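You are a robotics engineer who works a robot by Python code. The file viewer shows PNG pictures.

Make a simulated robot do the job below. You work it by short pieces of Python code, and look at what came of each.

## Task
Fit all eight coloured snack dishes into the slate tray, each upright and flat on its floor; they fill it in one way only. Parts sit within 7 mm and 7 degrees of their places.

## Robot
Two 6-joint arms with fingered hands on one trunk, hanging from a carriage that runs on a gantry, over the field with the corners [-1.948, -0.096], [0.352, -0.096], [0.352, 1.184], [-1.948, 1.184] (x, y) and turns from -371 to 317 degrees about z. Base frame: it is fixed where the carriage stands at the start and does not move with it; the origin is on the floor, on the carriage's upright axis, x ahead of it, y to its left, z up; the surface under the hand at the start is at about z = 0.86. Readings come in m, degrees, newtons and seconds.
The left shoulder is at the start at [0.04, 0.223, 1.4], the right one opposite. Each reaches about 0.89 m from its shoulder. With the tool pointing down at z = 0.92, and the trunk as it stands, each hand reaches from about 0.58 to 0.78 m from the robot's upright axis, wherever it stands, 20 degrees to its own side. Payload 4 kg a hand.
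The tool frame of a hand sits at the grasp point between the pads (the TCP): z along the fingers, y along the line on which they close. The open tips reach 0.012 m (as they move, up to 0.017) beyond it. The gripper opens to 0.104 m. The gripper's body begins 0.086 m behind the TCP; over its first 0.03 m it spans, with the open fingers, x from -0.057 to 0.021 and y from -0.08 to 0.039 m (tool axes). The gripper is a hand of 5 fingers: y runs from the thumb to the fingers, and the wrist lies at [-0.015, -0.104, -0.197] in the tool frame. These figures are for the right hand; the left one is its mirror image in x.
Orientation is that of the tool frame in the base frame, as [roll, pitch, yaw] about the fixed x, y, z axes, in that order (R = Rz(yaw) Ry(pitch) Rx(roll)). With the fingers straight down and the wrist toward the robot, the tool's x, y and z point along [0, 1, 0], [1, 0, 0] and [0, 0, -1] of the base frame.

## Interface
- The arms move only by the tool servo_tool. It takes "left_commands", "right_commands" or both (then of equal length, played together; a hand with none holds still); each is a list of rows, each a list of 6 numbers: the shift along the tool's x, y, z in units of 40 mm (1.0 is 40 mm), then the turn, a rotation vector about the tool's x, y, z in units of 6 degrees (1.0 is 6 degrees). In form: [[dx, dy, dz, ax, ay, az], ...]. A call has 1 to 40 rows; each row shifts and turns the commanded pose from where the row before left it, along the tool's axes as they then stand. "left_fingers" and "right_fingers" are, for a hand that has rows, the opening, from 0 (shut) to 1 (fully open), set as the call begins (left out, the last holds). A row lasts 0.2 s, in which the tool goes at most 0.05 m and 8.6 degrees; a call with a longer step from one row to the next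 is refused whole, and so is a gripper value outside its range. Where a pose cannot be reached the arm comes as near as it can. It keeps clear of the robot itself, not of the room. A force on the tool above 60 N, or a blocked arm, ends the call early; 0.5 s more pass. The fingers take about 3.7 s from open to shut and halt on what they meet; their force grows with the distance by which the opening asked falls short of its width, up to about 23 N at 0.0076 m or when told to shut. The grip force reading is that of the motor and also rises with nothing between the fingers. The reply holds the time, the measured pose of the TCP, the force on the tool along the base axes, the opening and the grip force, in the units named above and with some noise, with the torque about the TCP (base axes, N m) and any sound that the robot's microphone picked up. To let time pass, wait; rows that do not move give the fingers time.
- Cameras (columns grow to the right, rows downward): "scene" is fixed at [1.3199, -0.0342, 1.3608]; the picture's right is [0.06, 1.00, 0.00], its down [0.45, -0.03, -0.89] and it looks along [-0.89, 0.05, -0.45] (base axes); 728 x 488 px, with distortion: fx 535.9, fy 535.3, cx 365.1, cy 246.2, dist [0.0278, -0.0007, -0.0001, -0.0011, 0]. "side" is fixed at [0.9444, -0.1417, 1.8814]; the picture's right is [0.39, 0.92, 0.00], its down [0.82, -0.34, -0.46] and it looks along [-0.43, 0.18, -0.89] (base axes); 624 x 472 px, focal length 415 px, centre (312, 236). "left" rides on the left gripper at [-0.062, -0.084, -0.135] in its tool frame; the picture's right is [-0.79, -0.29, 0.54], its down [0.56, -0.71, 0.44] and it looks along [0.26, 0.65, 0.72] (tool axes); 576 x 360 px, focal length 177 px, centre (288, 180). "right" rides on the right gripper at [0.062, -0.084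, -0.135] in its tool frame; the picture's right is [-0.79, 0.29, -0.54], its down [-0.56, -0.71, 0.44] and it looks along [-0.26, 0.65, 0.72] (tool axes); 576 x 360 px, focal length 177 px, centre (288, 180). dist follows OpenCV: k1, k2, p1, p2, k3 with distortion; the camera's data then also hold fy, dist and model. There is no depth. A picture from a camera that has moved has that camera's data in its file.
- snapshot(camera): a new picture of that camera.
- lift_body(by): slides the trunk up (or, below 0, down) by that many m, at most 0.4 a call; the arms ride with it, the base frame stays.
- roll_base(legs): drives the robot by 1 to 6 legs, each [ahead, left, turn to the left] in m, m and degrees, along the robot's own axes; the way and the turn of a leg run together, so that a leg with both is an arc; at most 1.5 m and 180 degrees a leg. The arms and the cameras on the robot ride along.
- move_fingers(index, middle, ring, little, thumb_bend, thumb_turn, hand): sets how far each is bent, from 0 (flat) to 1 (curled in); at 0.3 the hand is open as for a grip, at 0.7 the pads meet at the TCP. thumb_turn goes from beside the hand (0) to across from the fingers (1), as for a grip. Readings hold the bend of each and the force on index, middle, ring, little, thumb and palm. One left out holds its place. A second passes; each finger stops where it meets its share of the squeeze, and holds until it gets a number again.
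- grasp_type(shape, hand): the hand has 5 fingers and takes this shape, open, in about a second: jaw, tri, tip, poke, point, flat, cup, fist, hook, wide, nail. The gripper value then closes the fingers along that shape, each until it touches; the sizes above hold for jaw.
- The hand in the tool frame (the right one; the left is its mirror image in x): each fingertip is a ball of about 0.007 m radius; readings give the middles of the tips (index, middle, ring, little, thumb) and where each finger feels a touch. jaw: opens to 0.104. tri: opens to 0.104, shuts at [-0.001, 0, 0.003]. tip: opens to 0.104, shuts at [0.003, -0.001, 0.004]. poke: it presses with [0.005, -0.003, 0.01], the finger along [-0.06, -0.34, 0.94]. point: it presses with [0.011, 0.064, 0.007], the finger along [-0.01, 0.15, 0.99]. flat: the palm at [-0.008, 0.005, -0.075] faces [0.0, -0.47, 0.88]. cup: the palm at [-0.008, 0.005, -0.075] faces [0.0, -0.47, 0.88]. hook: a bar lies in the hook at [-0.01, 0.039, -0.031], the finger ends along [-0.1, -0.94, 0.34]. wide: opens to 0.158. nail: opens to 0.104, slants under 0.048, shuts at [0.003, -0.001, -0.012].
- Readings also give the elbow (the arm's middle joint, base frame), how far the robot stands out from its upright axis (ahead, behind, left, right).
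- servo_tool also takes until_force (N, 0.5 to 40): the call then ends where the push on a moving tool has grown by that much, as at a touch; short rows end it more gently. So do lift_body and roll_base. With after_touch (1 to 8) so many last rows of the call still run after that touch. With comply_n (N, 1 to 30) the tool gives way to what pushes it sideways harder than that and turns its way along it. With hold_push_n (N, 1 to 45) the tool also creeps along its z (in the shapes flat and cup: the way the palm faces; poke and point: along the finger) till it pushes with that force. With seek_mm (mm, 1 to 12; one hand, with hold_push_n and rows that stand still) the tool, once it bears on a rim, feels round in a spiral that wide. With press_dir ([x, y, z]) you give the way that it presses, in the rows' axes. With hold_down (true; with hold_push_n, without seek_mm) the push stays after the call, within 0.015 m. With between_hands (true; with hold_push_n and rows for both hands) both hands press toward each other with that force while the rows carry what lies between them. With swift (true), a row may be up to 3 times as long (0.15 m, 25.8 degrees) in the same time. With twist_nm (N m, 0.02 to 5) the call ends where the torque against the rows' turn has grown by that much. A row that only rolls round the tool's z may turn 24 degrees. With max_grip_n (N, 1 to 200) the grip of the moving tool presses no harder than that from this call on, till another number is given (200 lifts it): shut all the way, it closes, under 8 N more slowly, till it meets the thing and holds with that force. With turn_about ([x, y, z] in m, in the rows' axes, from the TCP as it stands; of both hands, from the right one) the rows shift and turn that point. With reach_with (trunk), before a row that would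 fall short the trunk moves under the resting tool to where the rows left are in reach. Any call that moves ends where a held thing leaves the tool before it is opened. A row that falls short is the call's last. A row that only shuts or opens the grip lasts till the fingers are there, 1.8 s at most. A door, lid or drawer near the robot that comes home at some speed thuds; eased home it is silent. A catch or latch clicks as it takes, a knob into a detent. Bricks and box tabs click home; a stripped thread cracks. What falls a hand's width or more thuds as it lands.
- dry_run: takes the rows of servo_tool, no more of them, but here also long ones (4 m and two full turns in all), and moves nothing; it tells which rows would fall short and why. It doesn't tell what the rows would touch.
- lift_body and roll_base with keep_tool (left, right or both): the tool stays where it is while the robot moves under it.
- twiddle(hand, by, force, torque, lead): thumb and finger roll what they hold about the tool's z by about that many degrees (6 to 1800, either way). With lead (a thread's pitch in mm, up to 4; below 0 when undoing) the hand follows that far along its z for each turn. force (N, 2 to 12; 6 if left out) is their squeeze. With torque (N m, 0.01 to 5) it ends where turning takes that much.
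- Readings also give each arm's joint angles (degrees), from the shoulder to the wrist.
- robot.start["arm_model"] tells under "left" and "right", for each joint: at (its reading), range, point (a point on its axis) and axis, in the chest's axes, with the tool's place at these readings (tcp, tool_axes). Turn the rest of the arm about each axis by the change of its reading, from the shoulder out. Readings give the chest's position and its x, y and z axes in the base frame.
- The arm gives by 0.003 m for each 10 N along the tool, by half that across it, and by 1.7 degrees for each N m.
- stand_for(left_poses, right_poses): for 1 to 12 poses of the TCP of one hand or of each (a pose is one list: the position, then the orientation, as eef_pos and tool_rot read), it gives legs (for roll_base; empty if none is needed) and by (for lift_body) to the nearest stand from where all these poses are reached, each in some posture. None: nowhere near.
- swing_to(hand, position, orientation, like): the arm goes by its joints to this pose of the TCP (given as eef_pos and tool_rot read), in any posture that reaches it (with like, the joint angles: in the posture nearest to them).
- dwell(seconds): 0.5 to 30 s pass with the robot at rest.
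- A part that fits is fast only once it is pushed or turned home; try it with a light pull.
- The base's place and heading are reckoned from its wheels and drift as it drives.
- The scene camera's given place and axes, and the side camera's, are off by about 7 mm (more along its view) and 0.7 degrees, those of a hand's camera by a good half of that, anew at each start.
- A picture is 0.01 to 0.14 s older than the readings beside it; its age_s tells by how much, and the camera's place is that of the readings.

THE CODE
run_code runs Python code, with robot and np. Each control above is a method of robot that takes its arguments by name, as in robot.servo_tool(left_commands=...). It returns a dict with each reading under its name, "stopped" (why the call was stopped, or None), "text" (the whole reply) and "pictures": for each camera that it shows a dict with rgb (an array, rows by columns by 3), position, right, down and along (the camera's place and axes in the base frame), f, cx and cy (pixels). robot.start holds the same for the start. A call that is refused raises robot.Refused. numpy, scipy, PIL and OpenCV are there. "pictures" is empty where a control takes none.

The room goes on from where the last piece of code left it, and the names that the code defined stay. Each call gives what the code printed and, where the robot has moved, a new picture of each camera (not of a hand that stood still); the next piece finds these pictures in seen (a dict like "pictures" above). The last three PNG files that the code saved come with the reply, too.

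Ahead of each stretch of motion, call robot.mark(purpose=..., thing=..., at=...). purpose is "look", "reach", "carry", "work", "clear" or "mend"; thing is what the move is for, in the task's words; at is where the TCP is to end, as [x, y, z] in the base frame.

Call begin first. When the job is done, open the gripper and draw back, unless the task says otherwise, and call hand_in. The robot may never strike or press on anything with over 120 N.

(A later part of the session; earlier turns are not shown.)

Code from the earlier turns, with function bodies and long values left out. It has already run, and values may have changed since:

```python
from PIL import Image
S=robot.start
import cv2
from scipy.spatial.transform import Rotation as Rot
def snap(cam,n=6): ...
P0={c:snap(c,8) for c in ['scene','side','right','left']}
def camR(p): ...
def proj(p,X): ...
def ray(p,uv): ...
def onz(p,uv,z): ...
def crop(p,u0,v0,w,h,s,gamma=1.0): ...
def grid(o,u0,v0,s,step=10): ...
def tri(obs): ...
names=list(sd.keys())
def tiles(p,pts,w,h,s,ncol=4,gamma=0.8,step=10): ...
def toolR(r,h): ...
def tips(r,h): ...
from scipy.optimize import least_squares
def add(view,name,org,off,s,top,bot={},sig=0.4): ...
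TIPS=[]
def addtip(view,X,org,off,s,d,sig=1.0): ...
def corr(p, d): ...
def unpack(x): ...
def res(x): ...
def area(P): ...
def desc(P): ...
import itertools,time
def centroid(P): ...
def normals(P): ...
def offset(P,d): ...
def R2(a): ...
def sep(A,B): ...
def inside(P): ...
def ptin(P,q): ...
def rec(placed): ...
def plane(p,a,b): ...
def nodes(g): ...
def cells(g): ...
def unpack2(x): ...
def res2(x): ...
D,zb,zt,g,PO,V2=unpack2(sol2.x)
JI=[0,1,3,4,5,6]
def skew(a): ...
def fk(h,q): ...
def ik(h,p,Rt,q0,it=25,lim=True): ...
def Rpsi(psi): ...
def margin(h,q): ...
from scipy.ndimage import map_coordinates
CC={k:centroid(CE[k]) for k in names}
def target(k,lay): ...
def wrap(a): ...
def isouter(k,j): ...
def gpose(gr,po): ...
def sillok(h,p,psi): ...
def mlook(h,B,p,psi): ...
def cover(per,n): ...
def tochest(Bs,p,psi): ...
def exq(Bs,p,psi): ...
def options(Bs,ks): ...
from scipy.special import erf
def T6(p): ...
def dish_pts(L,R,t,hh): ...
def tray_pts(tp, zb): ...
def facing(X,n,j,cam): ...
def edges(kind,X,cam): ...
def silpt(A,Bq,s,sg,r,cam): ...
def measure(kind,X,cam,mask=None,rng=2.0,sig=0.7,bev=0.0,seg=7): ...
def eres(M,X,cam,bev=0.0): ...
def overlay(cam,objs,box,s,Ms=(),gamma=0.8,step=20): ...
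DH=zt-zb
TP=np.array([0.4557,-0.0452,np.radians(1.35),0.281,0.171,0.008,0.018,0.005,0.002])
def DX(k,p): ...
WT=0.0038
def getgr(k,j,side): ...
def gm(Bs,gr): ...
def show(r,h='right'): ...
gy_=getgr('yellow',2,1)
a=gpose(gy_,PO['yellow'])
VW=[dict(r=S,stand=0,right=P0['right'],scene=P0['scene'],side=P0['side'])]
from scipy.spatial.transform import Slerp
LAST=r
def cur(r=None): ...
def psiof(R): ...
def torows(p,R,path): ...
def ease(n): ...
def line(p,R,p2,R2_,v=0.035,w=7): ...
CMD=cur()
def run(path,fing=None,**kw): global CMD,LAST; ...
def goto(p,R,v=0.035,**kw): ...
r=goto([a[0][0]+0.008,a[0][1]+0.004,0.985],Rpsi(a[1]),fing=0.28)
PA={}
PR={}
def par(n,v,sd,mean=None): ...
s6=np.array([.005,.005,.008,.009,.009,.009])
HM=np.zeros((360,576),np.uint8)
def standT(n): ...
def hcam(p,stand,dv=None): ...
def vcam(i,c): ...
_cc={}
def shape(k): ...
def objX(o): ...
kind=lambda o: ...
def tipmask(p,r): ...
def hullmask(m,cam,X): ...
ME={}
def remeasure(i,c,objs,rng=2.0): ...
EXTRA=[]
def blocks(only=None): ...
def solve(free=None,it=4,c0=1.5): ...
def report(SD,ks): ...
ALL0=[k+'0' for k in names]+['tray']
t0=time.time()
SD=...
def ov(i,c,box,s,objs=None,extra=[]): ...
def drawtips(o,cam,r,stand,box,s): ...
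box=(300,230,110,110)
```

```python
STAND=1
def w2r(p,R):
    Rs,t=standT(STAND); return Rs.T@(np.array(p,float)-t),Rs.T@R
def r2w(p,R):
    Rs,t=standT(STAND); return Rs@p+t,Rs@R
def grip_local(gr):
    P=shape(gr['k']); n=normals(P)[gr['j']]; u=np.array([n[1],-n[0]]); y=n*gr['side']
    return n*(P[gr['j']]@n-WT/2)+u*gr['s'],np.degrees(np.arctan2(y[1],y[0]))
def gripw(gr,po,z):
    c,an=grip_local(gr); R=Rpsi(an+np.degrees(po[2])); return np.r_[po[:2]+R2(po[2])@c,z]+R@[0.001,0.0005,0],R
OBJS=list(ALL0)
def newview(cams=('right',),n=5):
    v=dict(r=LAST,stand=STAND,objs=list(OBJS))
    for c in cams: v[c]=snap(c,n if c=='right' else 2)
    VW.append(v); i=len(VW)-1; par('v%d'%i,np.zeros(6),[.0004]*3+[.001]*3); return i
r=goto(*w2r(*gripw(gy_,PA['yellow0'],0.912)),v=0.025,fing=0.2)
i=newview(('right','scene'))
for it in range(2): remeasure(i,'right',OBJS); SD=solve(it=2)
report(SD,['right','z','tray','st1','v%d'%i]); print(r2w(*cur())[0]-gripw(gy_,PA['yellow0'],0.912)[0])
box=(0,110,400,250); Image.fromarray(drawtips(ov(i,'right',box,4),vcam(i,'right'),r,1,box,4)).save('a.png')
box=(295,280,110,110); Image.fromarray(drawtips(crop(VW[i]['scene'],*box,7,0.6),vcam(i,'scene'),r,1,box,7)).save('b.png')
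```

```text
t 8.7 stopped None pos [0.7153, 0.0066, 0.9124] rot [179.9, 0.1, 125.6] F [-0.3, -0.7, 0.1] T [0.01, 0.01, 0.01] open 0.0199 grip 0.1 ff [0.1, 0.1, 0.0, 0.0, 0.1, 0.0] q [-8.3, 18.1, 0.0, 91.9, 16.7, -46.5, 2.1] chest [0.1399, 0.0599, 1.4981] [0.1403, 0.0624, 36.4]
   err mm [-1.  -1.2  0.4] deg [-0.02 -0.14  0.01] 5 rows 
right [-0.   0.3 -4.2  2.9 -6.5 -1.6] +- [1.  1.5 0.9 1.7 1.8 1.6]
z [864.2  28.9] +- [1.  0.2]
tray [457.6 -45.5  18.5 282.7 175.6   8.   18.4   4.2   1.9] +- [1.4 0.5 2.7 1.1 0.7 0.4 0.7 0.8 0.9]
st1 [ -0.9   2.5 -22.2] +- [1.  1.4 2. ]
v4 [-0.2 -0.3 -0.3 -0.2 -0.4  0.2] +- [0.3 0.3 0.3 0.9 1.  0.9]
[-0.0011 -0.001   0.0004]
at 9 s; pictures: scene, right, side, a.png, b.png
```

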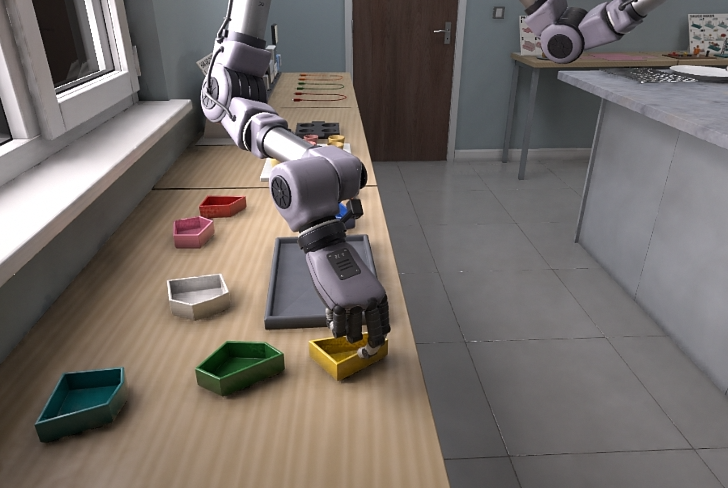

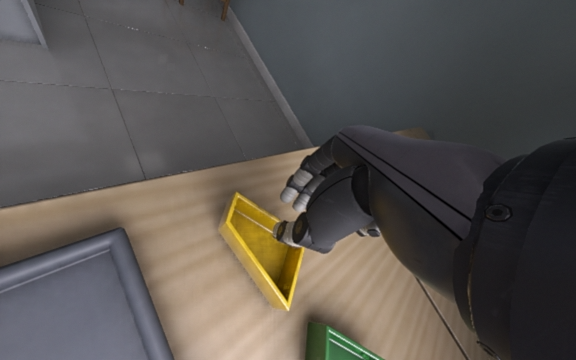

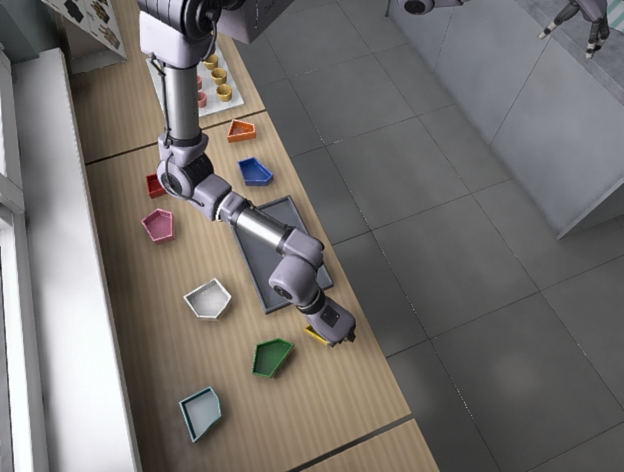

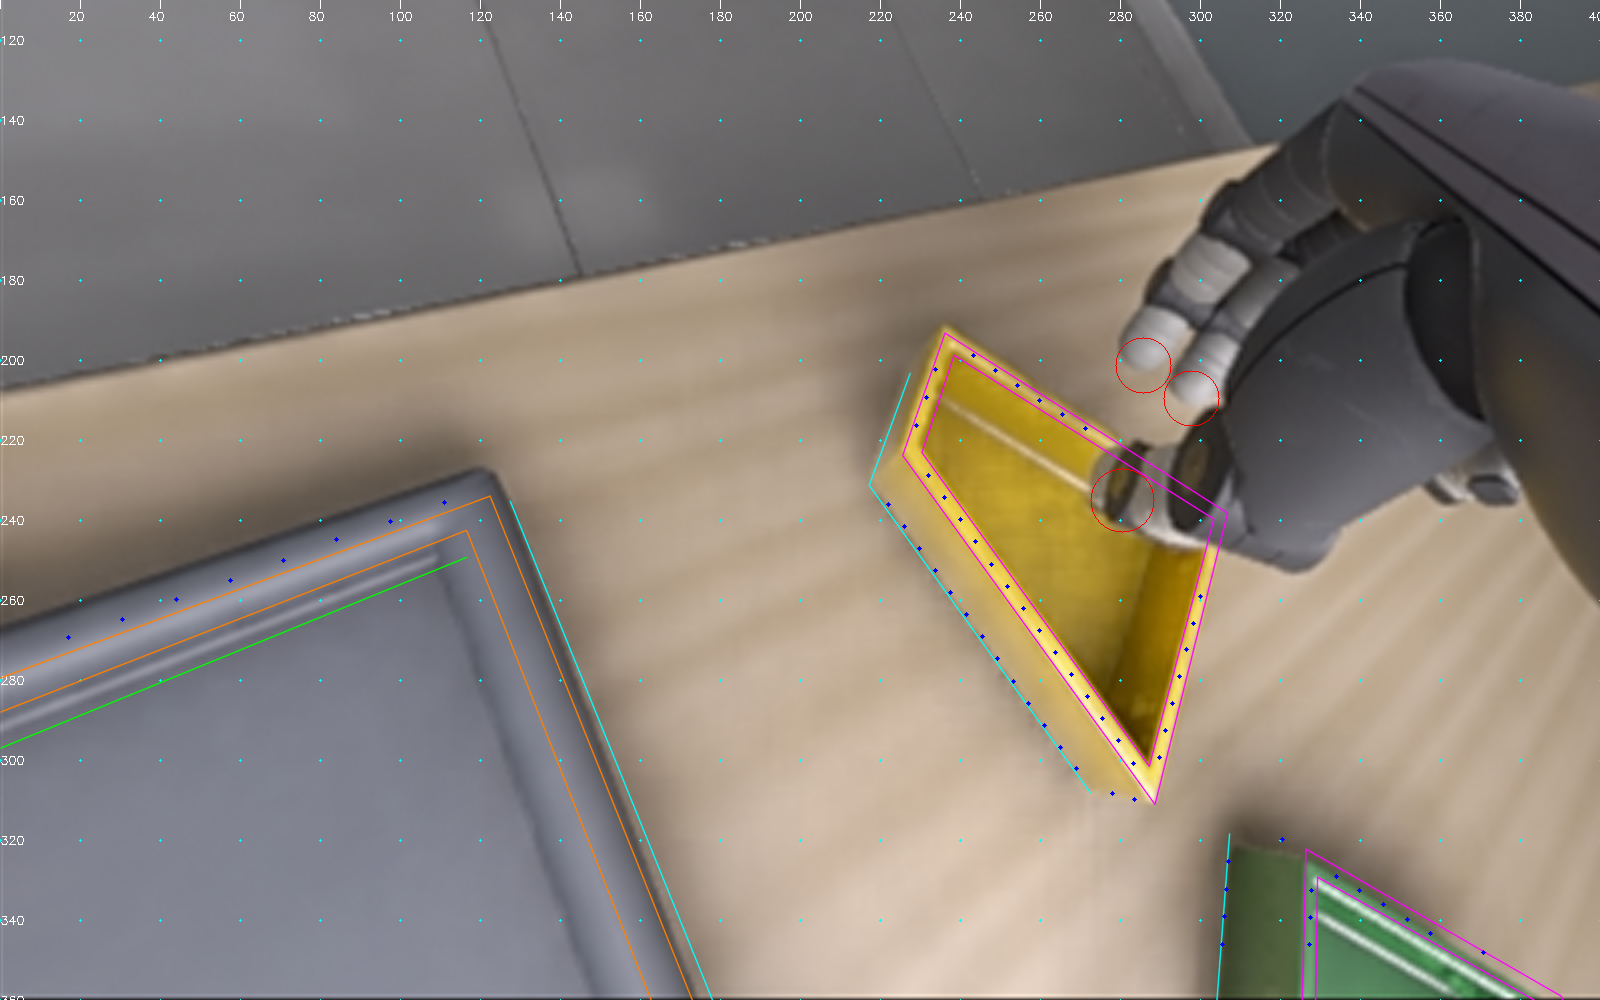

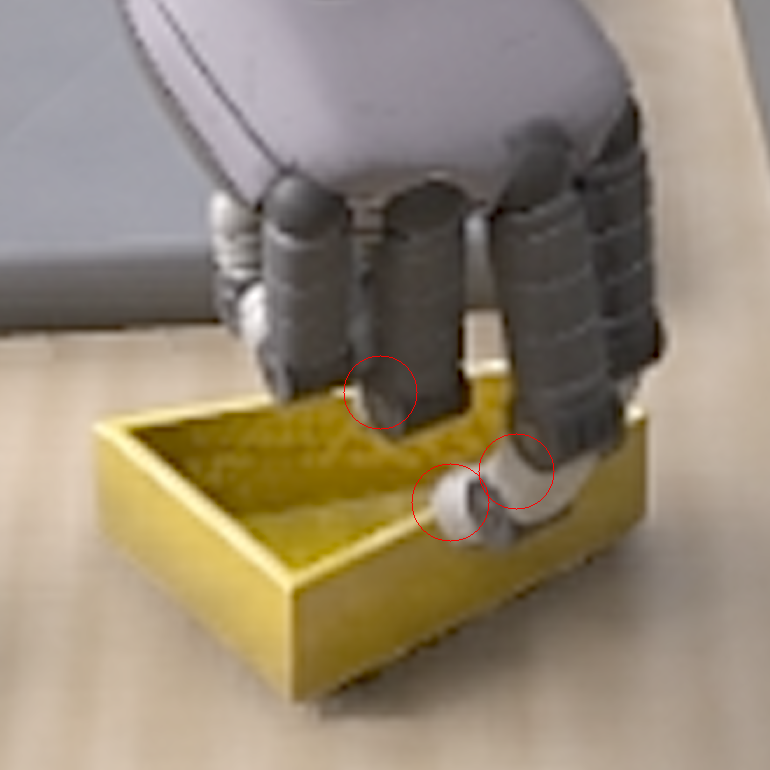

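```python
T=[];ORG=[]
X=tray_pts(PA['tray'],PA['z'][0])
for i,cn in [(0,2),(1,2),(2,2),(3,2),(4,2),(0,3)]:
    u=proj(vcam(i,'right'),X[12+cn])[0]; u0,v0=max(0,int(u[0]-28)),int(u[1]-30); ORG.append((i,u0,v0))
    T.append(grid(crop(VW[i]['right'],u0,v0,56,52,10,0.8),u0,v0,10,10))
print(ORG)
Image.fromarray(np.vstack([np.hstack(T[:3]),np.hstack(T[3:])])).save('a.png')
```

```text
[(0, 0, 42), (1, 20, 83), (2, 73, 275), (3, 86, 235), (4, 88, 219), (0, 101, 105)]
at 9 s; pictures: a.png
```

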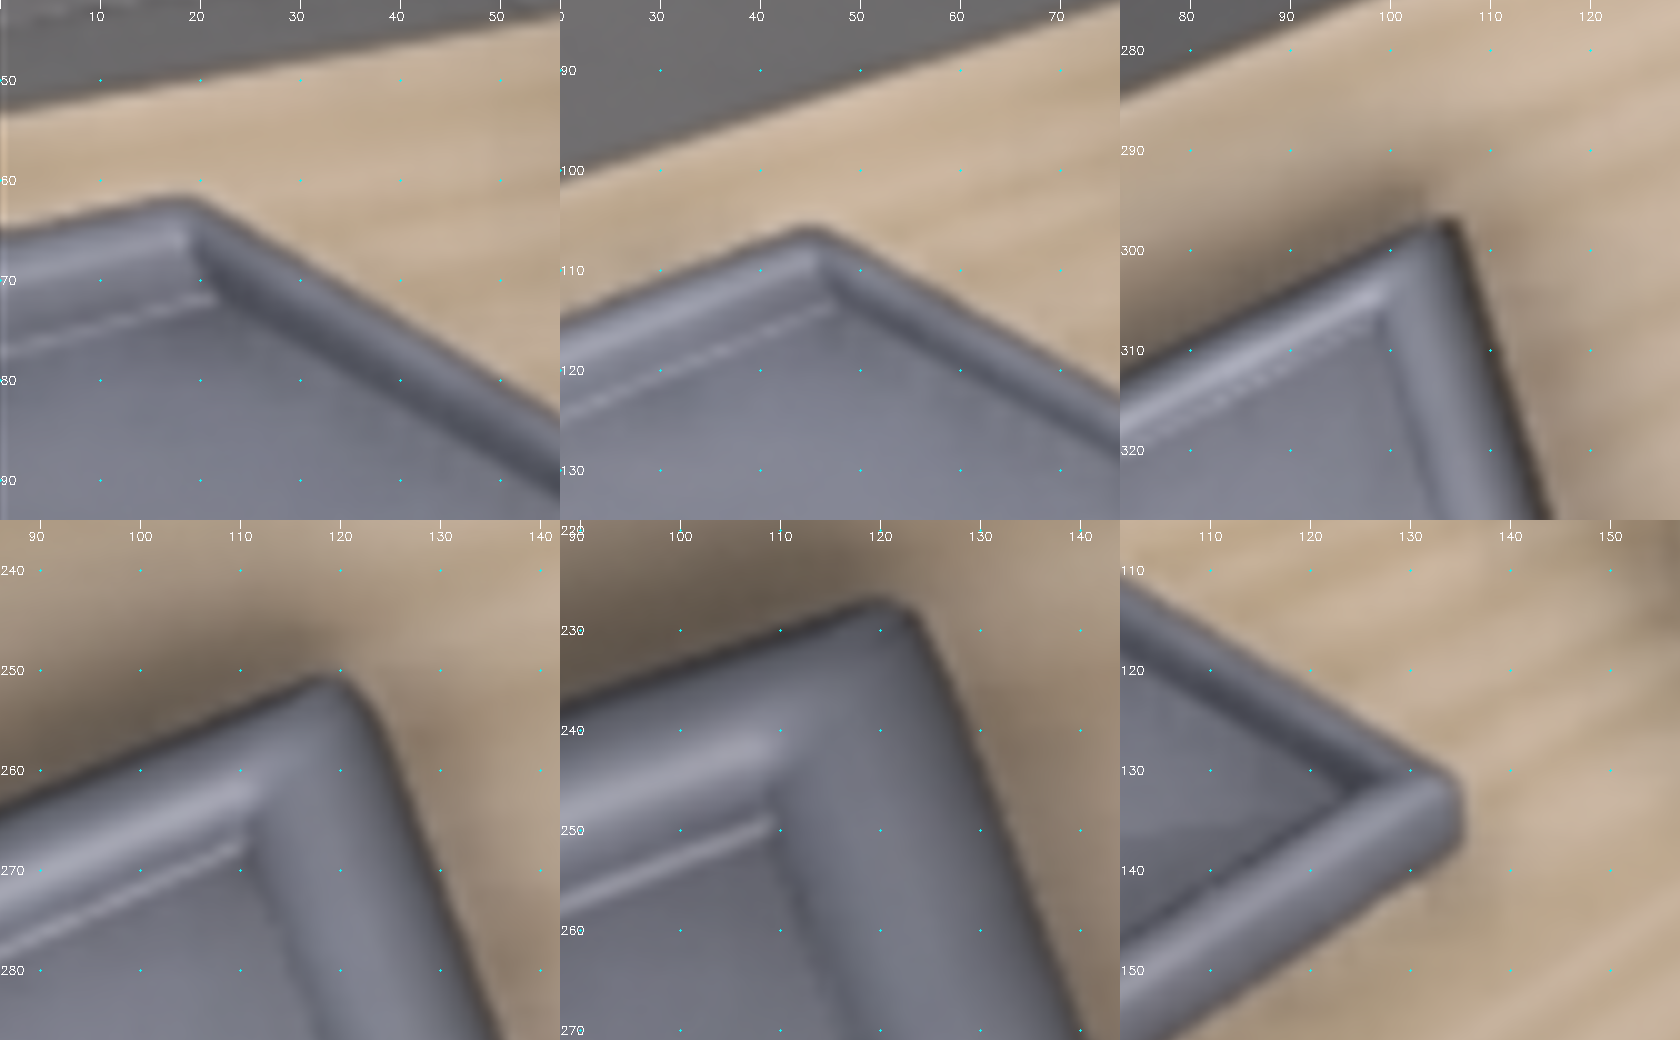

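```python
for key in [k for k in ME if k[2]=='tray']: del ME[key]
def mantray(i,c,org,off,s,L,sig=0.45):
    cam=vcam(i,c); X=objX('tray'); n=4; out=[]
    for j,ty,pts in L:
        j2=(j+1)%4; ia,ib,sg={'bot':(j,j2,0),'itop':(8+j,8+j2,-1),'otop':(4+j,4+j2,1),'floor':(12+j,12+j2,0)}[ty]
        if sg:
            mid=(X[ia]+X[ib])/2; m=np.cross(X[ib]-X[ia],mid-cam['position']); N=np.cross([0,0,1],X[ib]-X[ia]); want=N/np.linalg.norm(N)*sg+[0,0,1]; sg=np.sign(m@want)
        ss=np.linspace(0,1,600); PP=silpt(X[ia],X[ib],ss,sg,PA['tray'][8],cam); ok=(PP-cam['position'])@cam['along']>0.02; ss=ss[ok]; U=proj(cam,PP[ok])
        for q in pts:
            q=(np.array(q)-off)/s+org; b=min(np.argmin(np.linalg.norm(U-q,axis=1)),len(U)-2); u=U[b+1]-U[b]; u/=np.linalg.norm(u); nn=np.array([-u[1],u[0]])
            out.append((ia,ib,ss[b],sg,*nn,q@nn,sig,*q))
    ME[i,c,'tray']=np.vstack([ME.get((i,c,'tray'),np.zeros((0,10))),out])
mantray(0,'right',(0,42),(0,0),10,[(1,'otop',[(10,228),(150,198)]),(1,'floor',[(10,348),(200,300)]),(2,'otop',[(250,222),(550,407)]),(2,'floor',[(260,325),(550,495)])])
mantray(1,'right',(20,83),(560,0),10,[(1,'otop',[(570,316),(780,232)]),(1,'floor',[(570,412),(820,309)]),(2,'otop',[(850,240),(1110,391)]),(2,'floor',[(860,320),(1110,452)])])
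mantray(2,'right',(73,275),(1120,0),10,[(1,'otop',[(1130,377),(1400,232)]),(1,'floor',[(1130,444),(1365,328)]),(2,'bot',[(1480,270),(1556,510)]),(2,'itop',[(1390,350),(1436,510)])])
mantray(3,'right',(86,235),(0,520),10,[(1,'otop',[(10,800),(290,683)]),(1,'floor',[(10,946),(235,848)]),(2,'bot',[(400,760),(502,1030)]),(2,'itop',[(258,880),(316,1030)])])
mantray(4,'right',(88,219),(560,520),10,[(1,'otop',[(570,697),(850,601)]),(1,'floor',[(570,903),(765,825)]),(2,'bot',[(940,660),(1086,1030)]),(2,'itop',[(783,870),(845,1030)])])
mantray(0,'right',(101,105),(1120,520),10,[(2,'otop',[(1130,582),(1420,757)]),(2,'floor',[(1130,675),(1320,785)]),(3,'itop',[(1130,940),(1330,812)]),(3,'bot',[(1190,1032),(1440,866)])])
mantray(0,'scene',(258,215),(840,0),7,[(0,'otop',[(990,154),(1580,131)]),(0,'floor',[(1010,198),(1560,179)]),(2,'bot',[(900,799),(1715,759)]),(3,'otop',[(952,230),(888,690)]),(3,'floor',[(993,230),(940,690)]),(1,'otop',[(1618,190),(1722,660)]),(2,'itop',[(950,700)])],0.35)
mantray(0,'side',(220,188),(0,0),7,[(0,'otop',[(90,187),(450,54)]),(0,'floor',[(110,222),(460,90)]),(2,'bot',[(340,875),(770,697)]),(3,'otop',[(70,262),(300,830)]),(1,'otop',[(505,78),(780,628)])],0.35)
PR['tray'][0][8]=0.004; PR['tray'][1][7]=0.004
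DS=lambda L:[o for o in L if o!='tray']
for it in range(2):
    SD=solve(it=3)
    for i in range(5): remeasure(i,'right',DS(ALL0))
report(SD,['right','z','g','tray','st1'])
for (i,c,o),M in ME.items():
    if o=='tray': print(i,c,(eres(M,objX(o),vcam(i,c),PA['tray'][8])*M[:,7]).round(1))
```

```text
right [-0.2 -0.4 -2.8  3.1 -7.8 -1.4] +- [1.  1.5 0.9 1.7 1.8 1.6]
z [864.9  28.8] +- [1.  0.2]
g [279.9 170.4  93.7  94.   54.5 133.  185.1  69.  162.3 208.8  59.9  69.5  88.1  86.1 120.3  97.1 156.   68.2 206.9  95.3 247.1  86.6   1.1] +- [1.7 1.  1.3 0.7 1.1 1.4 1.3 0.8 1.1 1.2 0.8 1.1 1.1 1.  1.1 0.8 1.  0.8 1.4 0.8 1.4 0.6 0.2]
tray [457.6 -45.   22.1 279.5 170.5  10.5  18.5   7.2   4.4] +- [1.4 0.5 2.5 1.1 0.5 0.2 0.7 0.5 0.9]
st1 [ -0.7  -1.5 -15.2] +- [1.  1.4 2.1]
0 right [-0.2 -0.3  0.2  0.1  0.4  0.   0.   0.2 -0.1 -0.1 -0.9 -0.6  0.6  0.3  0.1  0.4]
1 right [-0.5 -0.2 -0.  -0.1  0.  -0.3 -0.   0.6]
2 right [-0.6 -0.   0.4 -0.4  0.2 -0.3  0.7  0.1]
3 right [ 0.3  0.3 -0.  -0.4  0.5 -0.1  0.   0. ]
4 right [ 1.   0.9 -0.   0.  -0.1 -0.2 -0.1  0. ]
0 scene [ 0.   0.5  0.1  0.2  0.6  0.5 -0.  -0.1  0.1 -0.1 -0.5 -0.6 -0.6]
0 side [-0.   0.2 -0.9 -0.5 -0.3  0.1 -0.3 -0.8 -0.2  0.1]
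at 9 s; pictures: none, as the robot has not moved
```

```python
GH=0.024
r=goto(*w2r(*gripw(gy_,PA['yellow0'],PA['z'][0]+GH)),v=0.012)
def fingers(val,n=1,**kw): return run([CMD]*n,fing=val,**kw)
r=fingers(0.0,2,max_grip_n=18); print(r['right_fingertips']); print({k:v for k,v in r.items() if 'touch' in k})
i=newview()
def heldfit(i,k,p6,rngs=(4,2,1.5),sd=[.004,.004,.1,.004,.1,.1]):
    cam=vcam(i,'right'); m=tipmask(VW[i]['right'],VW[i]['r']); p0=np.array(p6,float); p=p0.copy()
    fX=lambda p:dish_pts(shape(k),*T6(p),PA['z'][1])
    for rg in rngs:
        M=measure('dish',fX(p),cam,m,rg)
        s=least_squares(lambda p:np.r_[eres(M,fX(p),cam),(p-p0)/sd],p,loss='cauchy',f_scale=rg,x_scale=sd); p=s.x
    return p,M,fX(p),np.sqrt(np.diag(np.linalg.inv(s.jac.T@s.jac)))
def f6(p): return 'xy %.1f %.1f yaw %.2f z %.1f tilt %.2f %.2f'%(p[0]*1e3,p[1]*1e3,np.degrees(p[2]),p[3]*1e3,*np.degrees(p[4:6]))
p0=np.r_[PA['yellow0'],PA['z'][0],0,0]; p,M,X,e=heldfit(i,'yellow',p0); print(f6(p0)); print(f6(p)); print(f6(e))
box=(200,160,160,150); Image.fromarray(overlay(vcam(i,'right'),[('dish',X)],box,6,[M])).save('a.png')
```

```text
t 9.8 stopped None pos [0.7165, 0.0079, 0.8887] rot [179.9, 0.1, 125.0] F [0.2, -0.1, 0.6] T [0.0, 0.0, -0.03] open 0.0203 grip 0.0 ff [0.0, 0.0, 0.0, 0.0, 0.0, 0.1] q [-6.9, 16.5, 0.0, 86.8, 16.1, -42.9, 0.7] chest [0.1399, 0.06, 1.4981] [0.1403, 0.0624, 36.4]
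   err mm [ 0.1 -1.1 -0.2] deg [-0.02 -0.14 -0.16] 4 rows 
t 11.3 stopped None pos [0.7165, 0.0079, 0.8887] rot [179.9, 0.1, 125.0] F [-0.2, 0.9, 0.3] T [0.03, -0.02, 0.0] open 0.0003 grip 17.6 ff [7.7, 7.8, 0.1, 0.1, 15.7, 0.1] q [-6.9, 16.5, 0.0, 86.8, 16.1, -42.9, 0.7] chest [0.1398, 0.06, 1.4981] [0.1403, 0.0624, 36.4]
   err mm [ 0.1 -1.1 -0.2] deg [-0.02 -0.14 -0.16] 2 rows 
[[0.0057, 0.0072, 0.0043], [-0.0101, 0.0059, 0.0039], [-0.0263, -0.0073, -0.0597], [-0.0428, -0.0101, -0.0638], [0.0006, -0.0069, 0.0019]]
{'right_touch': [[0.0055, 0.0029, 0.0033], [-0.0101, 0.0009, 0.0036], None, None, [-0.0007, -0.0016, 0.0015]]}
xy 697.2 -11.0 yaw 34.29 z 864.9 tilt 0.00 0.00
xy 699.3 -9.3 yaw 30.32 z 864.2 tilt -0.69 -2.20
xy 0.6 0.9 yaw 0.90 z 1.3 tilt 2.12 0.28
at 11 s; pictures: scene, right, side, a.png
```

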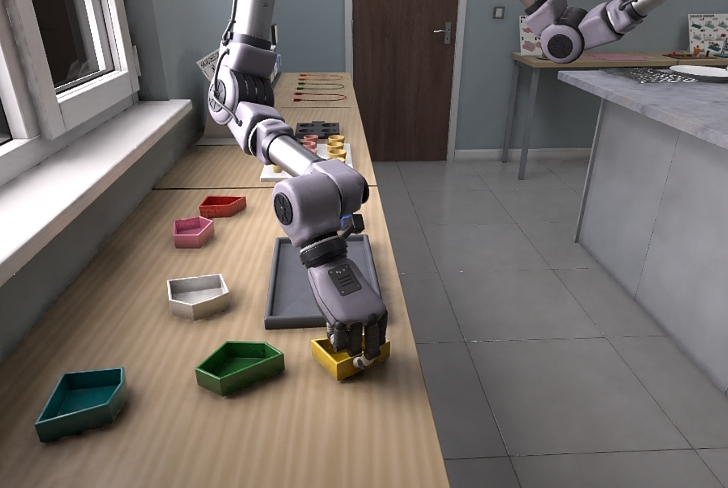

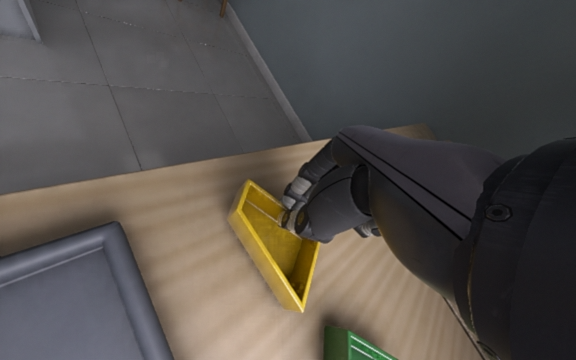

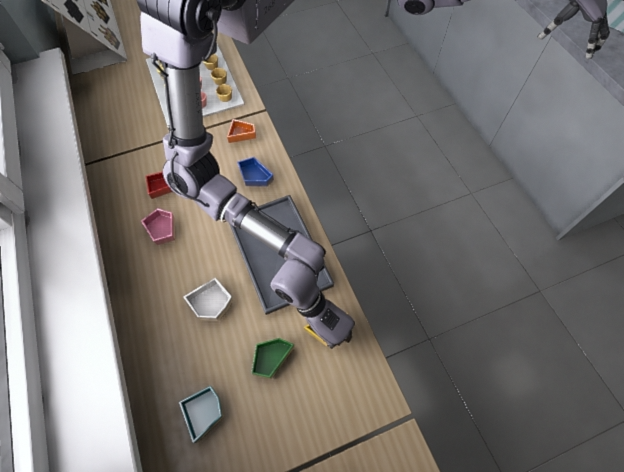

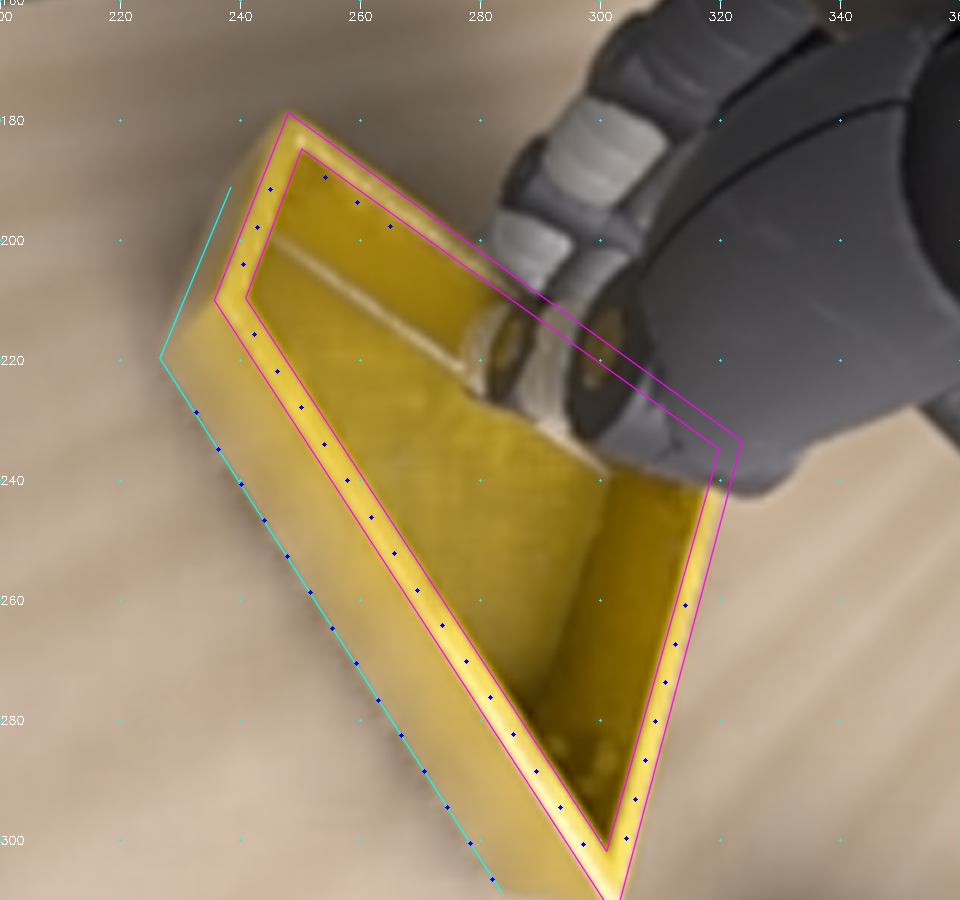

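```python
def sstep(x): x=np.clip(x,0,1); return x*x*(3-2*x)
def arc(p,R,p2,R2_,ztop,v=0.035,w=7.5,via=None,up=0.025,dn=0.0):
    # rise first, cross at ztop turning on the way, sink last. yaw goes the way that keeps clear of the robot's back
    hd=LAST['robot x, y, heading'][2]; a0=wrap(psiof(R)-hd)+hd; a1=wrap(psiof(R2_)-hd)+hd
    t0=Rot.from_matrix(Rpsi(a0).T@R).as_rotvec(); t1=Rot.from_matrix(Rpsi(a1).T@R2_).as_rotvec()
    K=[np.r_[p,0]]
    if up: K.append(np.r_[p[:2],p[2]+up,0])
    L=max(np.linalg.norm((p2-p)[:2]),1e-3); f=min(0.33,0.05/L)
    for s in [f,0.5,1-f]: K.append(np.r_[p[:2]+(p2-p)[:2]*s+(0 if via is None else np.array(via)*4*s*(1-s)),ztop,s])
    if dn: K.append(np.r_[p2[:2],p2[2]+dn,1])
    K.append(np.r_[p2,1]); K=np.array(K)
    for _ in range(5): K=np.vstack([K[0],np.stack([.75*K[:-1]+.25*K[1:],.25*K[:-1]+.75*K[1:]],1).reshape(-1,4),K[-1]])
    dK=np.diff(K,axis=0); c=np.r_[0,np.cumsum(np.maximum(np.linalg.norm(dK[:,:3]*[1,1,2],axis=1)/v,np.abs(dK[:,3]*(a1-a0))/w))]; n=2
    while np.diff(np.r_[0,ease(n)]).max()*c[-1]>1: n+=1
    Q=np.array([np.interp(ease(n)*c[-1],c,K[:,j]) for j in range(4)]).T
    return [(q[:3],Rpsi(a0+(a1-a0)*q[3])@Rot.from_rotvec(t0+(t1-t0)*q[3]).as_matrix()) for q in Q]
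def check(path,dry=True):
    cp=np.array(LAST['chest position']); Rc=np.array(LAST['chest axes']).T; q=np.radians(np.array(LAST['right_joint angles'])[JI]); ms=[];lo=[]
    for p,R in path:
        q,e=ik('right',Rc.T@(p-cp),(Rc.T@R)[None],q,12,lim=False); ms.append(margin('right',q)[0] if e[0]<1e-3 else -99)
        PT=fk('right',q)[2][0]@Rc.T+cp; lo.append([*PT[2,1:],*PT[4,1:],*(p+R@[.062,-.084,-.135])[1:]])
    lo=np.array(lo); print(len(path),'rows; margins',np.round(ms).astype(int).tolist(),'end q',np.degrees(q[0]).round()); print('  least y (y,z): elbow',lo[lo[:,0].argmin(),:2],'wrist',lo[lo[:,2].argmin(),2:4],'cam',lo[lo[:,4].argmin(),4:])
    if dry: print('  dry:',robot.dry_run(right_commands=torows(*CMD,path))['text'][:400])
    return min(ms)
def tgt(k,d=(0,0),dz=0):
    T=PA['tray']; return np.r_[T[:2]+R2(T[2])@(CC[k]+np.array(d)),T[2],PA['z'][0]+T[7]+dz,0,0]
def toolfor(p6now,p6want,ref=None):
    # tool pose (reported frame) that takes the held dish from p6now to p6want
    pw,Rw=r2w(*(ref or cur())); Ra,ta=T6(p6now); Rb,tb=T6(p6want); Rd=Rb@Ra.T
    return w2r(Rd@(pw-ta)+tb,Rd@Rw)
def carried(p6,ref,new):
    pa,Ra=r2w(*ref); pb,Rb=r2w(*new); R,t=T6(p6); Rd=Rb@Ra.T; R=Rd@R; t=Rd@(t-pa)+pb
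    ax=np.cross([0,0,1],R[:,2]); ax=ax*np.arcsin(np.linalg.norm(ax))/max(np.linalg.norm(ax),1e-9); Rz=Rot.from_rotvec(ax).as_matrix().T@R
    return np.array([t[0],t[1],np.arctan2(Rz[1,0],Rz[0,0]),t[2],ax[0],ax[1]])
ph=p.copy(); ph[3:]=[PA['z'][0],0,0]; ref=cur()
goal=toolfor(ph,tgt('yellow',(-0.006,0.006),0.024))
robot.mark(purpose='carry',thing='yellow snack dish',at=toolfor(ph,tgt('yellow'))[0].tolist())
path=arc(*CMD,*goal,0.932,v=0.03,up=0.03)
if check(path)>3:
    r=run(path); print(r['right_fingertips'],r['right_touch'])
    OBJS.remove('yellow0'); i=newview(('right','scene','side'))
    p0=carried(ph,ref,cur()); p,M,X,e=heldfit(i,'yellow',p0); print(f6(p0)); print(f6(p)); print(f6(e))
    box=(140,130,260,230); Image.fromarray(overlay(vcam(i,'right'),[('dish',X),('tray',objX('tray'))],box,5,[M])).save('a.png')
    box=(255,245,110,90); Image.fromarray(overlay(vcam(i,'scene'),[('dish',X)],box,8,[])).save('b.png')
```

```text
10 rows; margins [34, 36, 37, 38, 38, 38, 37, 36, 33, 33] end q [-33.  12. 108. -18. -46.  49.]
  least y (y,z): elbow [-0.2493  1.2009] wrist [-0.1027  1.117 ] cam [-0.0241  1.0546]
  dry: every row is in reach
right fingertips at the last pose, as now bent (base frame): [[0.594, -0.072, 0.916], [0.595, -0.088, 0.916], [0.582, -0.105, 0.979], [0.582, -0.121, 0.984], [0.581, -0.079, 0.918]]
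t 13.8 stopped None pos [0.5872, -0.0786, 0.9198] rot [179.8, -0.1, 95.9] F [-0.4, -0.3, -2.2] T [0.0, -0.05, -0.01] open 0.0 grip 18.1 ff [8.3, 8.1, 0.0, 0.1, 16.4, 0.0] q [-33.7, 12.6, 0.0, 108.1, -17.8, -45.8, 49.6] chest [0.1398, 0.0599, 1.4981] [0.1403, 0.0624, 36.4]
   err mm [-0.4 -1.3 -0.1] deg [ 0.21 -0.08 -0.05] 10 rows 
[[0.0057, 0.0072, 0.0043], [-0.0101, 0.0059, 0.0039], [-0.0265, -0.0058, -0.0666], [-0.0428, -0.0077, -0.07], [-0.0007, -0.0075, 0.0032]] [[0.0055, 0.0019, 0.0042], [-0.0098, 0.0006, 0.0032], None, None, [-0.0006, -0.0018, 0.0032]]
xy 565.2 -83.8 yaw 1.22 z 896.0 tilt 0.21 -0.08
xy 564.3 -82.1 yaw 3.35 z 896.0 tilt 7.54 1.49
xy 0.3 0.3 yaw 0.38 z 0.7 tilt 0.53 0.44
at 14 s; pictures: scene, right, side, a.png, b.png
```

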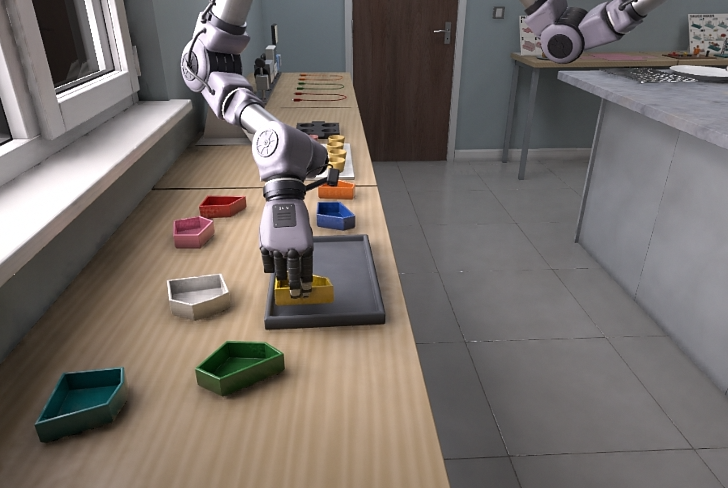

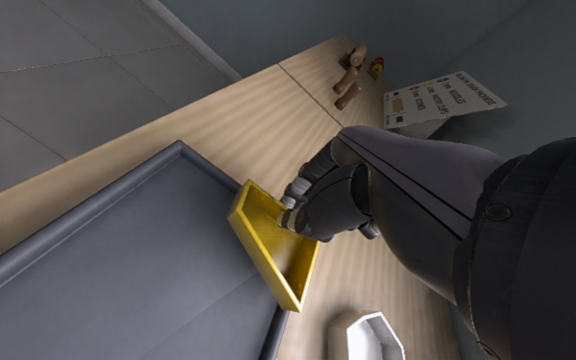

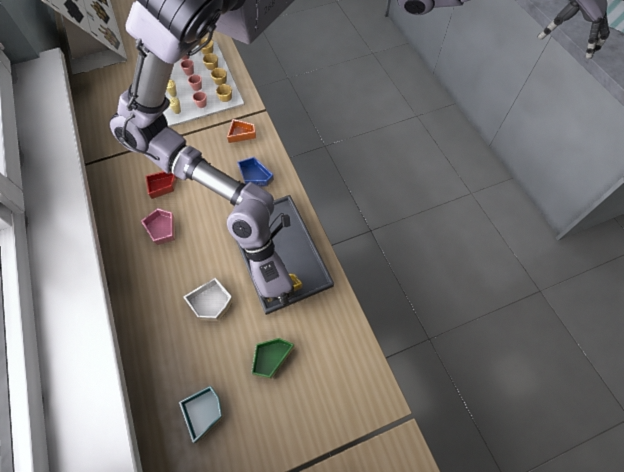

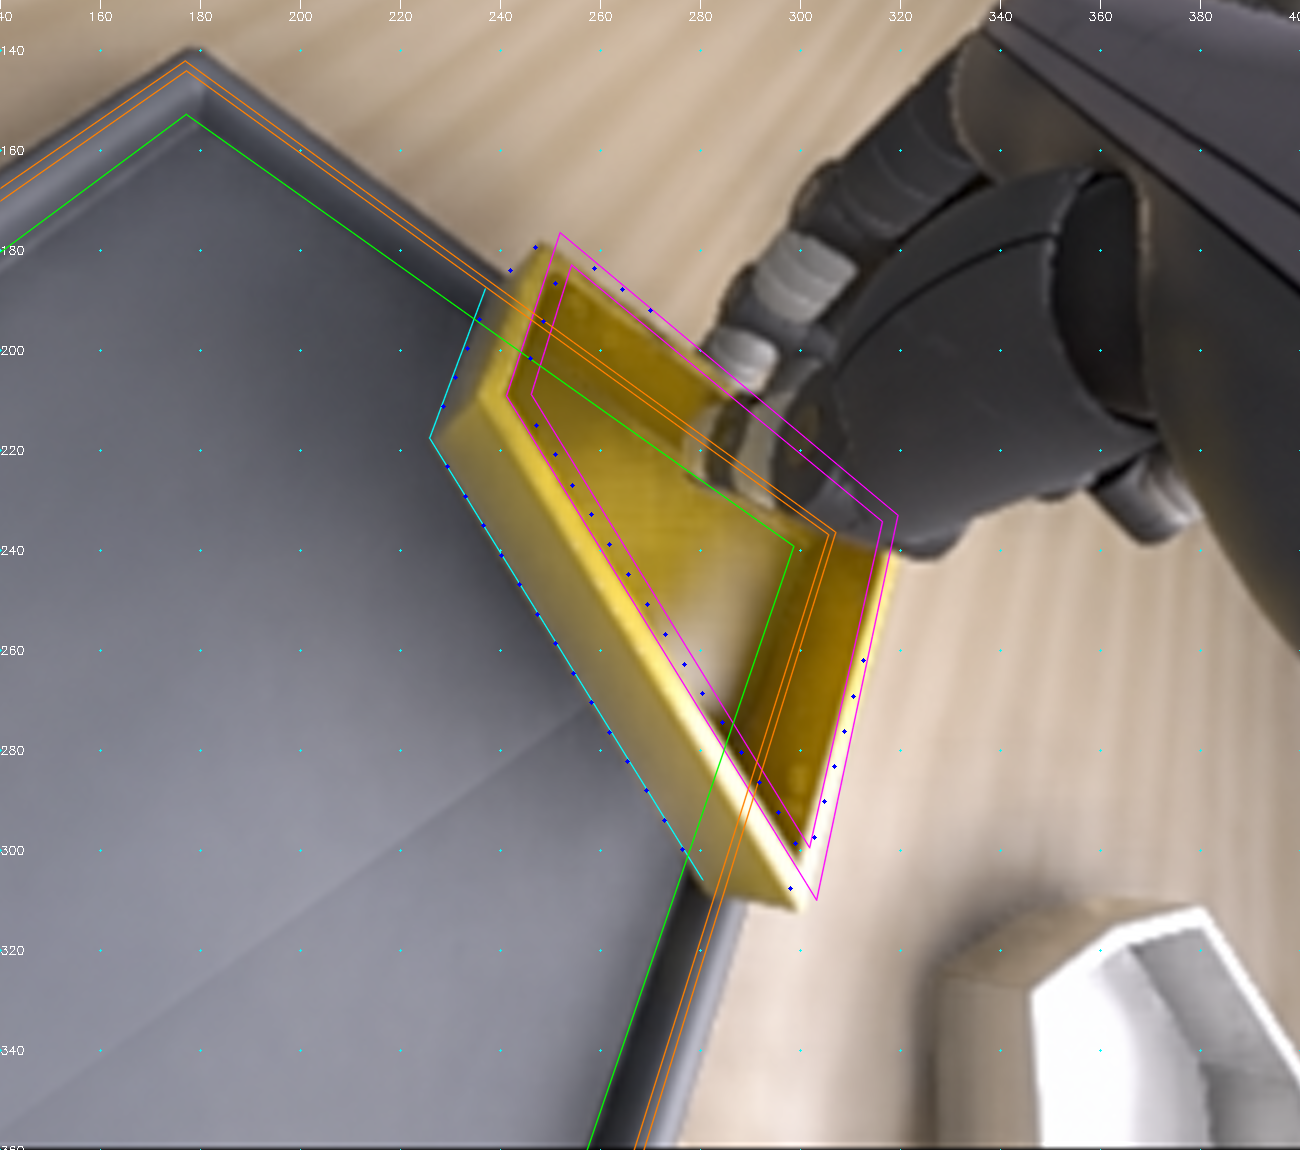

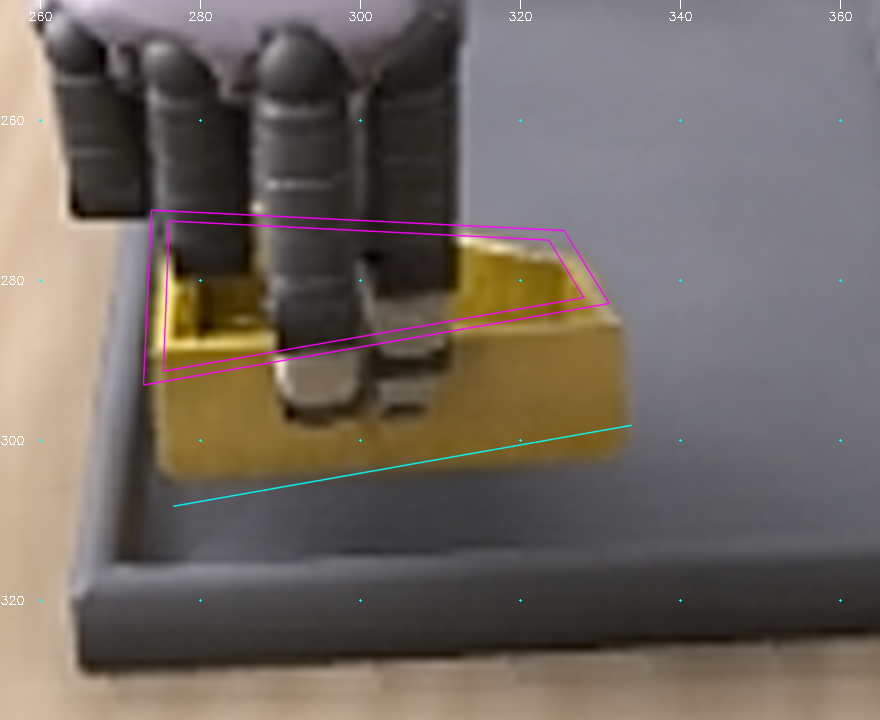

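```python
FE=np.array([[1/3,1/3,1/3],[1.0,0,-1.0],[0.6,-1.2,0.6]])
def measure(kind,X,cam,mask=None,rng=2.0,sig=0.65,bev=0.0,seg=7):
    im=cam['rgb']; H,W=im.shape[:2]; out=[]; n=len(X)//4; st=lambda x:0.5*(1+erf(x/(sig*1.414)))
    for ia,ib,ty,sg in edges(kind,X,cam):
        A,Bq=X[ia],X[ib]
        if sg:
            m=np.cross(Bq-A,A-cam['position']); N=np.cross([0,0,1],Bq-A); sg=np.sign(m@(N/np.linalg.norm(N)*sg+[0,0,1]))
        ss=np.linspace(0,1,200); PP=silpt(A,Bq,ss,sg,bev,cam); U=proj(cam,PP)
        ok=((PP-cam['position'])@cam['along']>0.03)&(U[:,0]>7)&(U[:,0]<W-8)&(U[:,1]>7)&(U[:,1]<H-8)
        if ok.sum()<5: continue
        ss=ss[ok];U=U[ok]; d=np.linalg.norm(U-U[0],axis=1); mg=2.5 if ty=='vert' else max(3.5,min(8,0.07*d[-1])); Lp=d[-1]-2*mg
        if Lp<3: continue
        m=min(10,max(1,int(round(Lp/(seg if kind=='dish' else 2*seg))))); u=(U[-1]-U[0])/d[-1]; nn=np.array([-u[1],u[0]])
        for i in range(m):
            s=np.interp(mg+Lp*(i+np.linspace(0,1,9))/m,d,ss); Q=proj(cam,silpt(A,Bq,s,sg,bev,cam)); w=0
            if ty=='rim':
                o=proj(cam,[X[ia-n]+(X[ib-n]-X[ia-n])*s[4],X[ia+n]+(X[ib+n]-X[ia+n])*s[4]]); w=abs((o[0]-o[1])@nn)/2
            half=w+1.6; tt=np.arange(-half-rng,half+rng+.01,0.3); Z=Q[:,None]+tt[None,:,None]*nn
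            if mask is not None:
                Zm=Z[:,np.abs(tt)<half]
                if map_coordinates(mask,[Zm[...,1],Zm[...,0]],order=0).any(): continue
            pr=np.stack([map_coordinates(im[...,c],[Z[...,1],Z[...,0]],order=1,mode='nearest').mean(0) for c in range(3)],1)@FE.T
            if kind=='tray' and ty in('otop','bot'): pr=pr*[0.4,1,1]
            cen=np.arange(-rng-0.2,rng+.21,0.2); x=tt[None]-cen[:,None]; s1=st(x+w); s2=st(x-w)
            cols=[1-s1,s2,(1-s1)*(x+w),s2*(x-w)]; reg=[1e-6,1e-6,12,12]
            if ty=='rim': cols.append(s1-s2); reg.append(1e-6)
            if ty=='floor': cols.append(np.exp(-x*x/2/0.75**2)); reg.append(0.3)
            Am=np.stack(cols,2); Ab=Am.transpose(0,2,1)@pr; co=np.linalg.solve(Am.transpose(0,2,1)@Am+np.diag(reg),Ab)
            rs=(pr**2).sum()-(co*Ab).sum((1,2)); vs=((pr-pr.mean(0))**2).sum(); b=np.argmin(rs); fl=len(tt)*1.5
            if b==0 or b==len(rs)-1 or (rs[b]+fl)/(vs+fl)>0.2 or rs.max()<1.6*(rs[b]+fl): continue
            de=cen[b]+0.1*(rs[b-1]-rs[b+1])/(rs[b-1]-2*rs[b]+rs[b+1])
            out.append((ia,ib,s[4],sg,nn[0],nn[1],Q[4]@nn+de,{'rim':0.3,'bot':0.55,'vert':0.45,'itop':0.8,'otop':0.45,'floor':0.4}[ty],*(Q[4]+de*nn)))
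    return np.array(out).reshape(-1,10)
MAN={k:v for k,v in ME.items() if k[2]=='tray'}
def recal(views,rngs=(2,),it=2):
    for rg in rngs:
        for j in views: remeasure(j,'right',VW[j]['objs'] if j>4 else DS(VW[j]['objs']),rg)
        SD=solve(it=it,c0=max(1.5,rg))
    return SD
def heldmask(i,X,c='right'):
    m=np.zeros(VW[i][c]['rgb'].shape[:2],np.uint8); hullmask(m,vcam(i,c),X); VW[i][c+'mask']=cv2.dilate(m,np.ones((7,7),np.uint8))
fX=lambda k,p:dish_pts(shape(k),*T6(p),PA['z'][1])
VW[5]['objs'].remove('yellow0'); heldmask(5,fX('yellow',ph)); heldmask(6,fX('yellow',p0))
for c in ['scene','side']: remeasure(0,c,DS(ALL0),1.5)
recal(range(6)); recal([6],(5,3)); SD=recal(range(7),(2,2))
report(SD,['right','z','g','tray','st1']+['v%d'%j for j in range(7)])
def rms(i): return {o:(len(M),round(float(np.median(np.abs(eres(M,objX(o),vcam(j,c),PA['tray'][8])*M[:,7]))),2)) for (j,c,o),M in ME.items() if j==i and c=='right'}
for j in range(7): print(j,rms(j))
p5=heldfit(5,'yellow',ph)[0]; print(f6(p5))
p,M,X,e=heldfit(6,'yellow',p0); print(f6(p0)); print(f6(p)); print(f6(e))
box=(0,120,420,240); Image.fromarray(overlay(vcam(6,'right'),[('dish',X),('tray',objX('tray')),('dish',objX('white0'))],box,4,[M,ME[6,'right','tray']])).save('a.png')
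box=(255,255,100,70); Image.fromarray(overlay(vcam(6,'scene'),[('dish',X)],box,7,[])).save('b.png')
```

```text
right [-0.5  1.3 -4.4  3.5 -7.2 -2.4] +- [0.8 1.1 0.7 1.6 1.6 1.5]
z [864.   28.6] +- [0.8 0.2]
g [279.5 169.9  93.6  93.9  55.7 133.5 185.1  70.9 162.8 208.8  58.8  69.1  88.2  85.6 120.   96.6 156.2  68.8 206.   95.1 246.9  86.1   0.8] +- [1.7 1.  1.3 0.7 1.2 1.5 1.3 0.9 1.  1.2 0.8 0.8 1.2 0.9 1.1 0.8 1.  0.7 1.4 0.7 1.4 0.6 0.2]
tray [455.6 -45.4  22.9 278.9 170.6  10.6  18.8   7.5   4.1] +- [1.  0.5 2.3 0.9 0.4 0.2 0.6 0.4 0.9]
st1 [-0.5 -1.2 -7.6] +- [0.9 0.9 1.7]
v0 [ 0.2 -0.1 -0.1 -0.1  0.2  0.5] +- [0.4 0.3 0.4 0.8 0.8 0.8]
v1 [-0.  -0.1 -0.   0.2 -0.3 -0.6] +- [0.4 0.4 0.4 0.8 0.8 0.8]
v2 [ 0.1 -0.1 -0.1  0.4 -0.4 -0.5] +- [0.4 0.4 0.4 0.9 0.9 0.9]
v3 [-0.4 -0.1 -0.2 -0.5 -0.1  1.5] +- [0.3 0.3 0.3 0.9 0.9 0.9]
v4 [-0.4  0.7  0.7 -0.4 -0.2  0.4] +- [0.3 0.3 0.3 0.9 0.9 0.9]
v5 [ 0.2  0.2  0.4  0.4 -0.  -0.7] +- [0.3 0.3 0.3 0.9 1.  0.9]
v6 [ 0.3 -0.5 -0.7  0.2  0.5 -0.6] +- [0.3 0.3 0.3 0.9 0.9 0.9]
0 {'tray': (16, 0.25), 'white0': (30, 0.12), 'yellow0': (27, 0.11), 'green0': (20, 0.14), 'teal0': (12, 0.17)}
1 {'tray': (8, 0.16), 'white0': (18, 0.07), 'yellow0': (21, 0.15), 'green0': (17, 0.17), 'teal0': (8, 0.21)}
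2 {'tray': (8, 0.33), 'yellow0': (18, 0.11), 'green0': (3, 1.62)}
3 {'tray': (8, 0.18), 'yellow0': (29, 0.19), 'green0': (11, 0.39)}
4 {'tray': (8, 0.26), 'yellow0': (37, 0.21), 'green0': (7, 0.27)}
5 {'green0': (8, 0.1), 'tray': (7, 0.12)}
6 {'white0': (14, 0.09), 'tray': (28, 0.26)}
xy 698.4 -8.7 yaw 30.92 z 863.7 tilt -0.71 -2.16
xy 565.2 -83.8 yaw 1.22 z 896.0 tilt 0.21 -0.08
xy 563.2 -83.8 yaw 0.86 z 896.5 tilt -1.28 -1.78
xy 0.2 0.4 yaw 0.49 z 0.4 tilt 0.83 0.44
at 14 s; pictures: a.png, b.png
```

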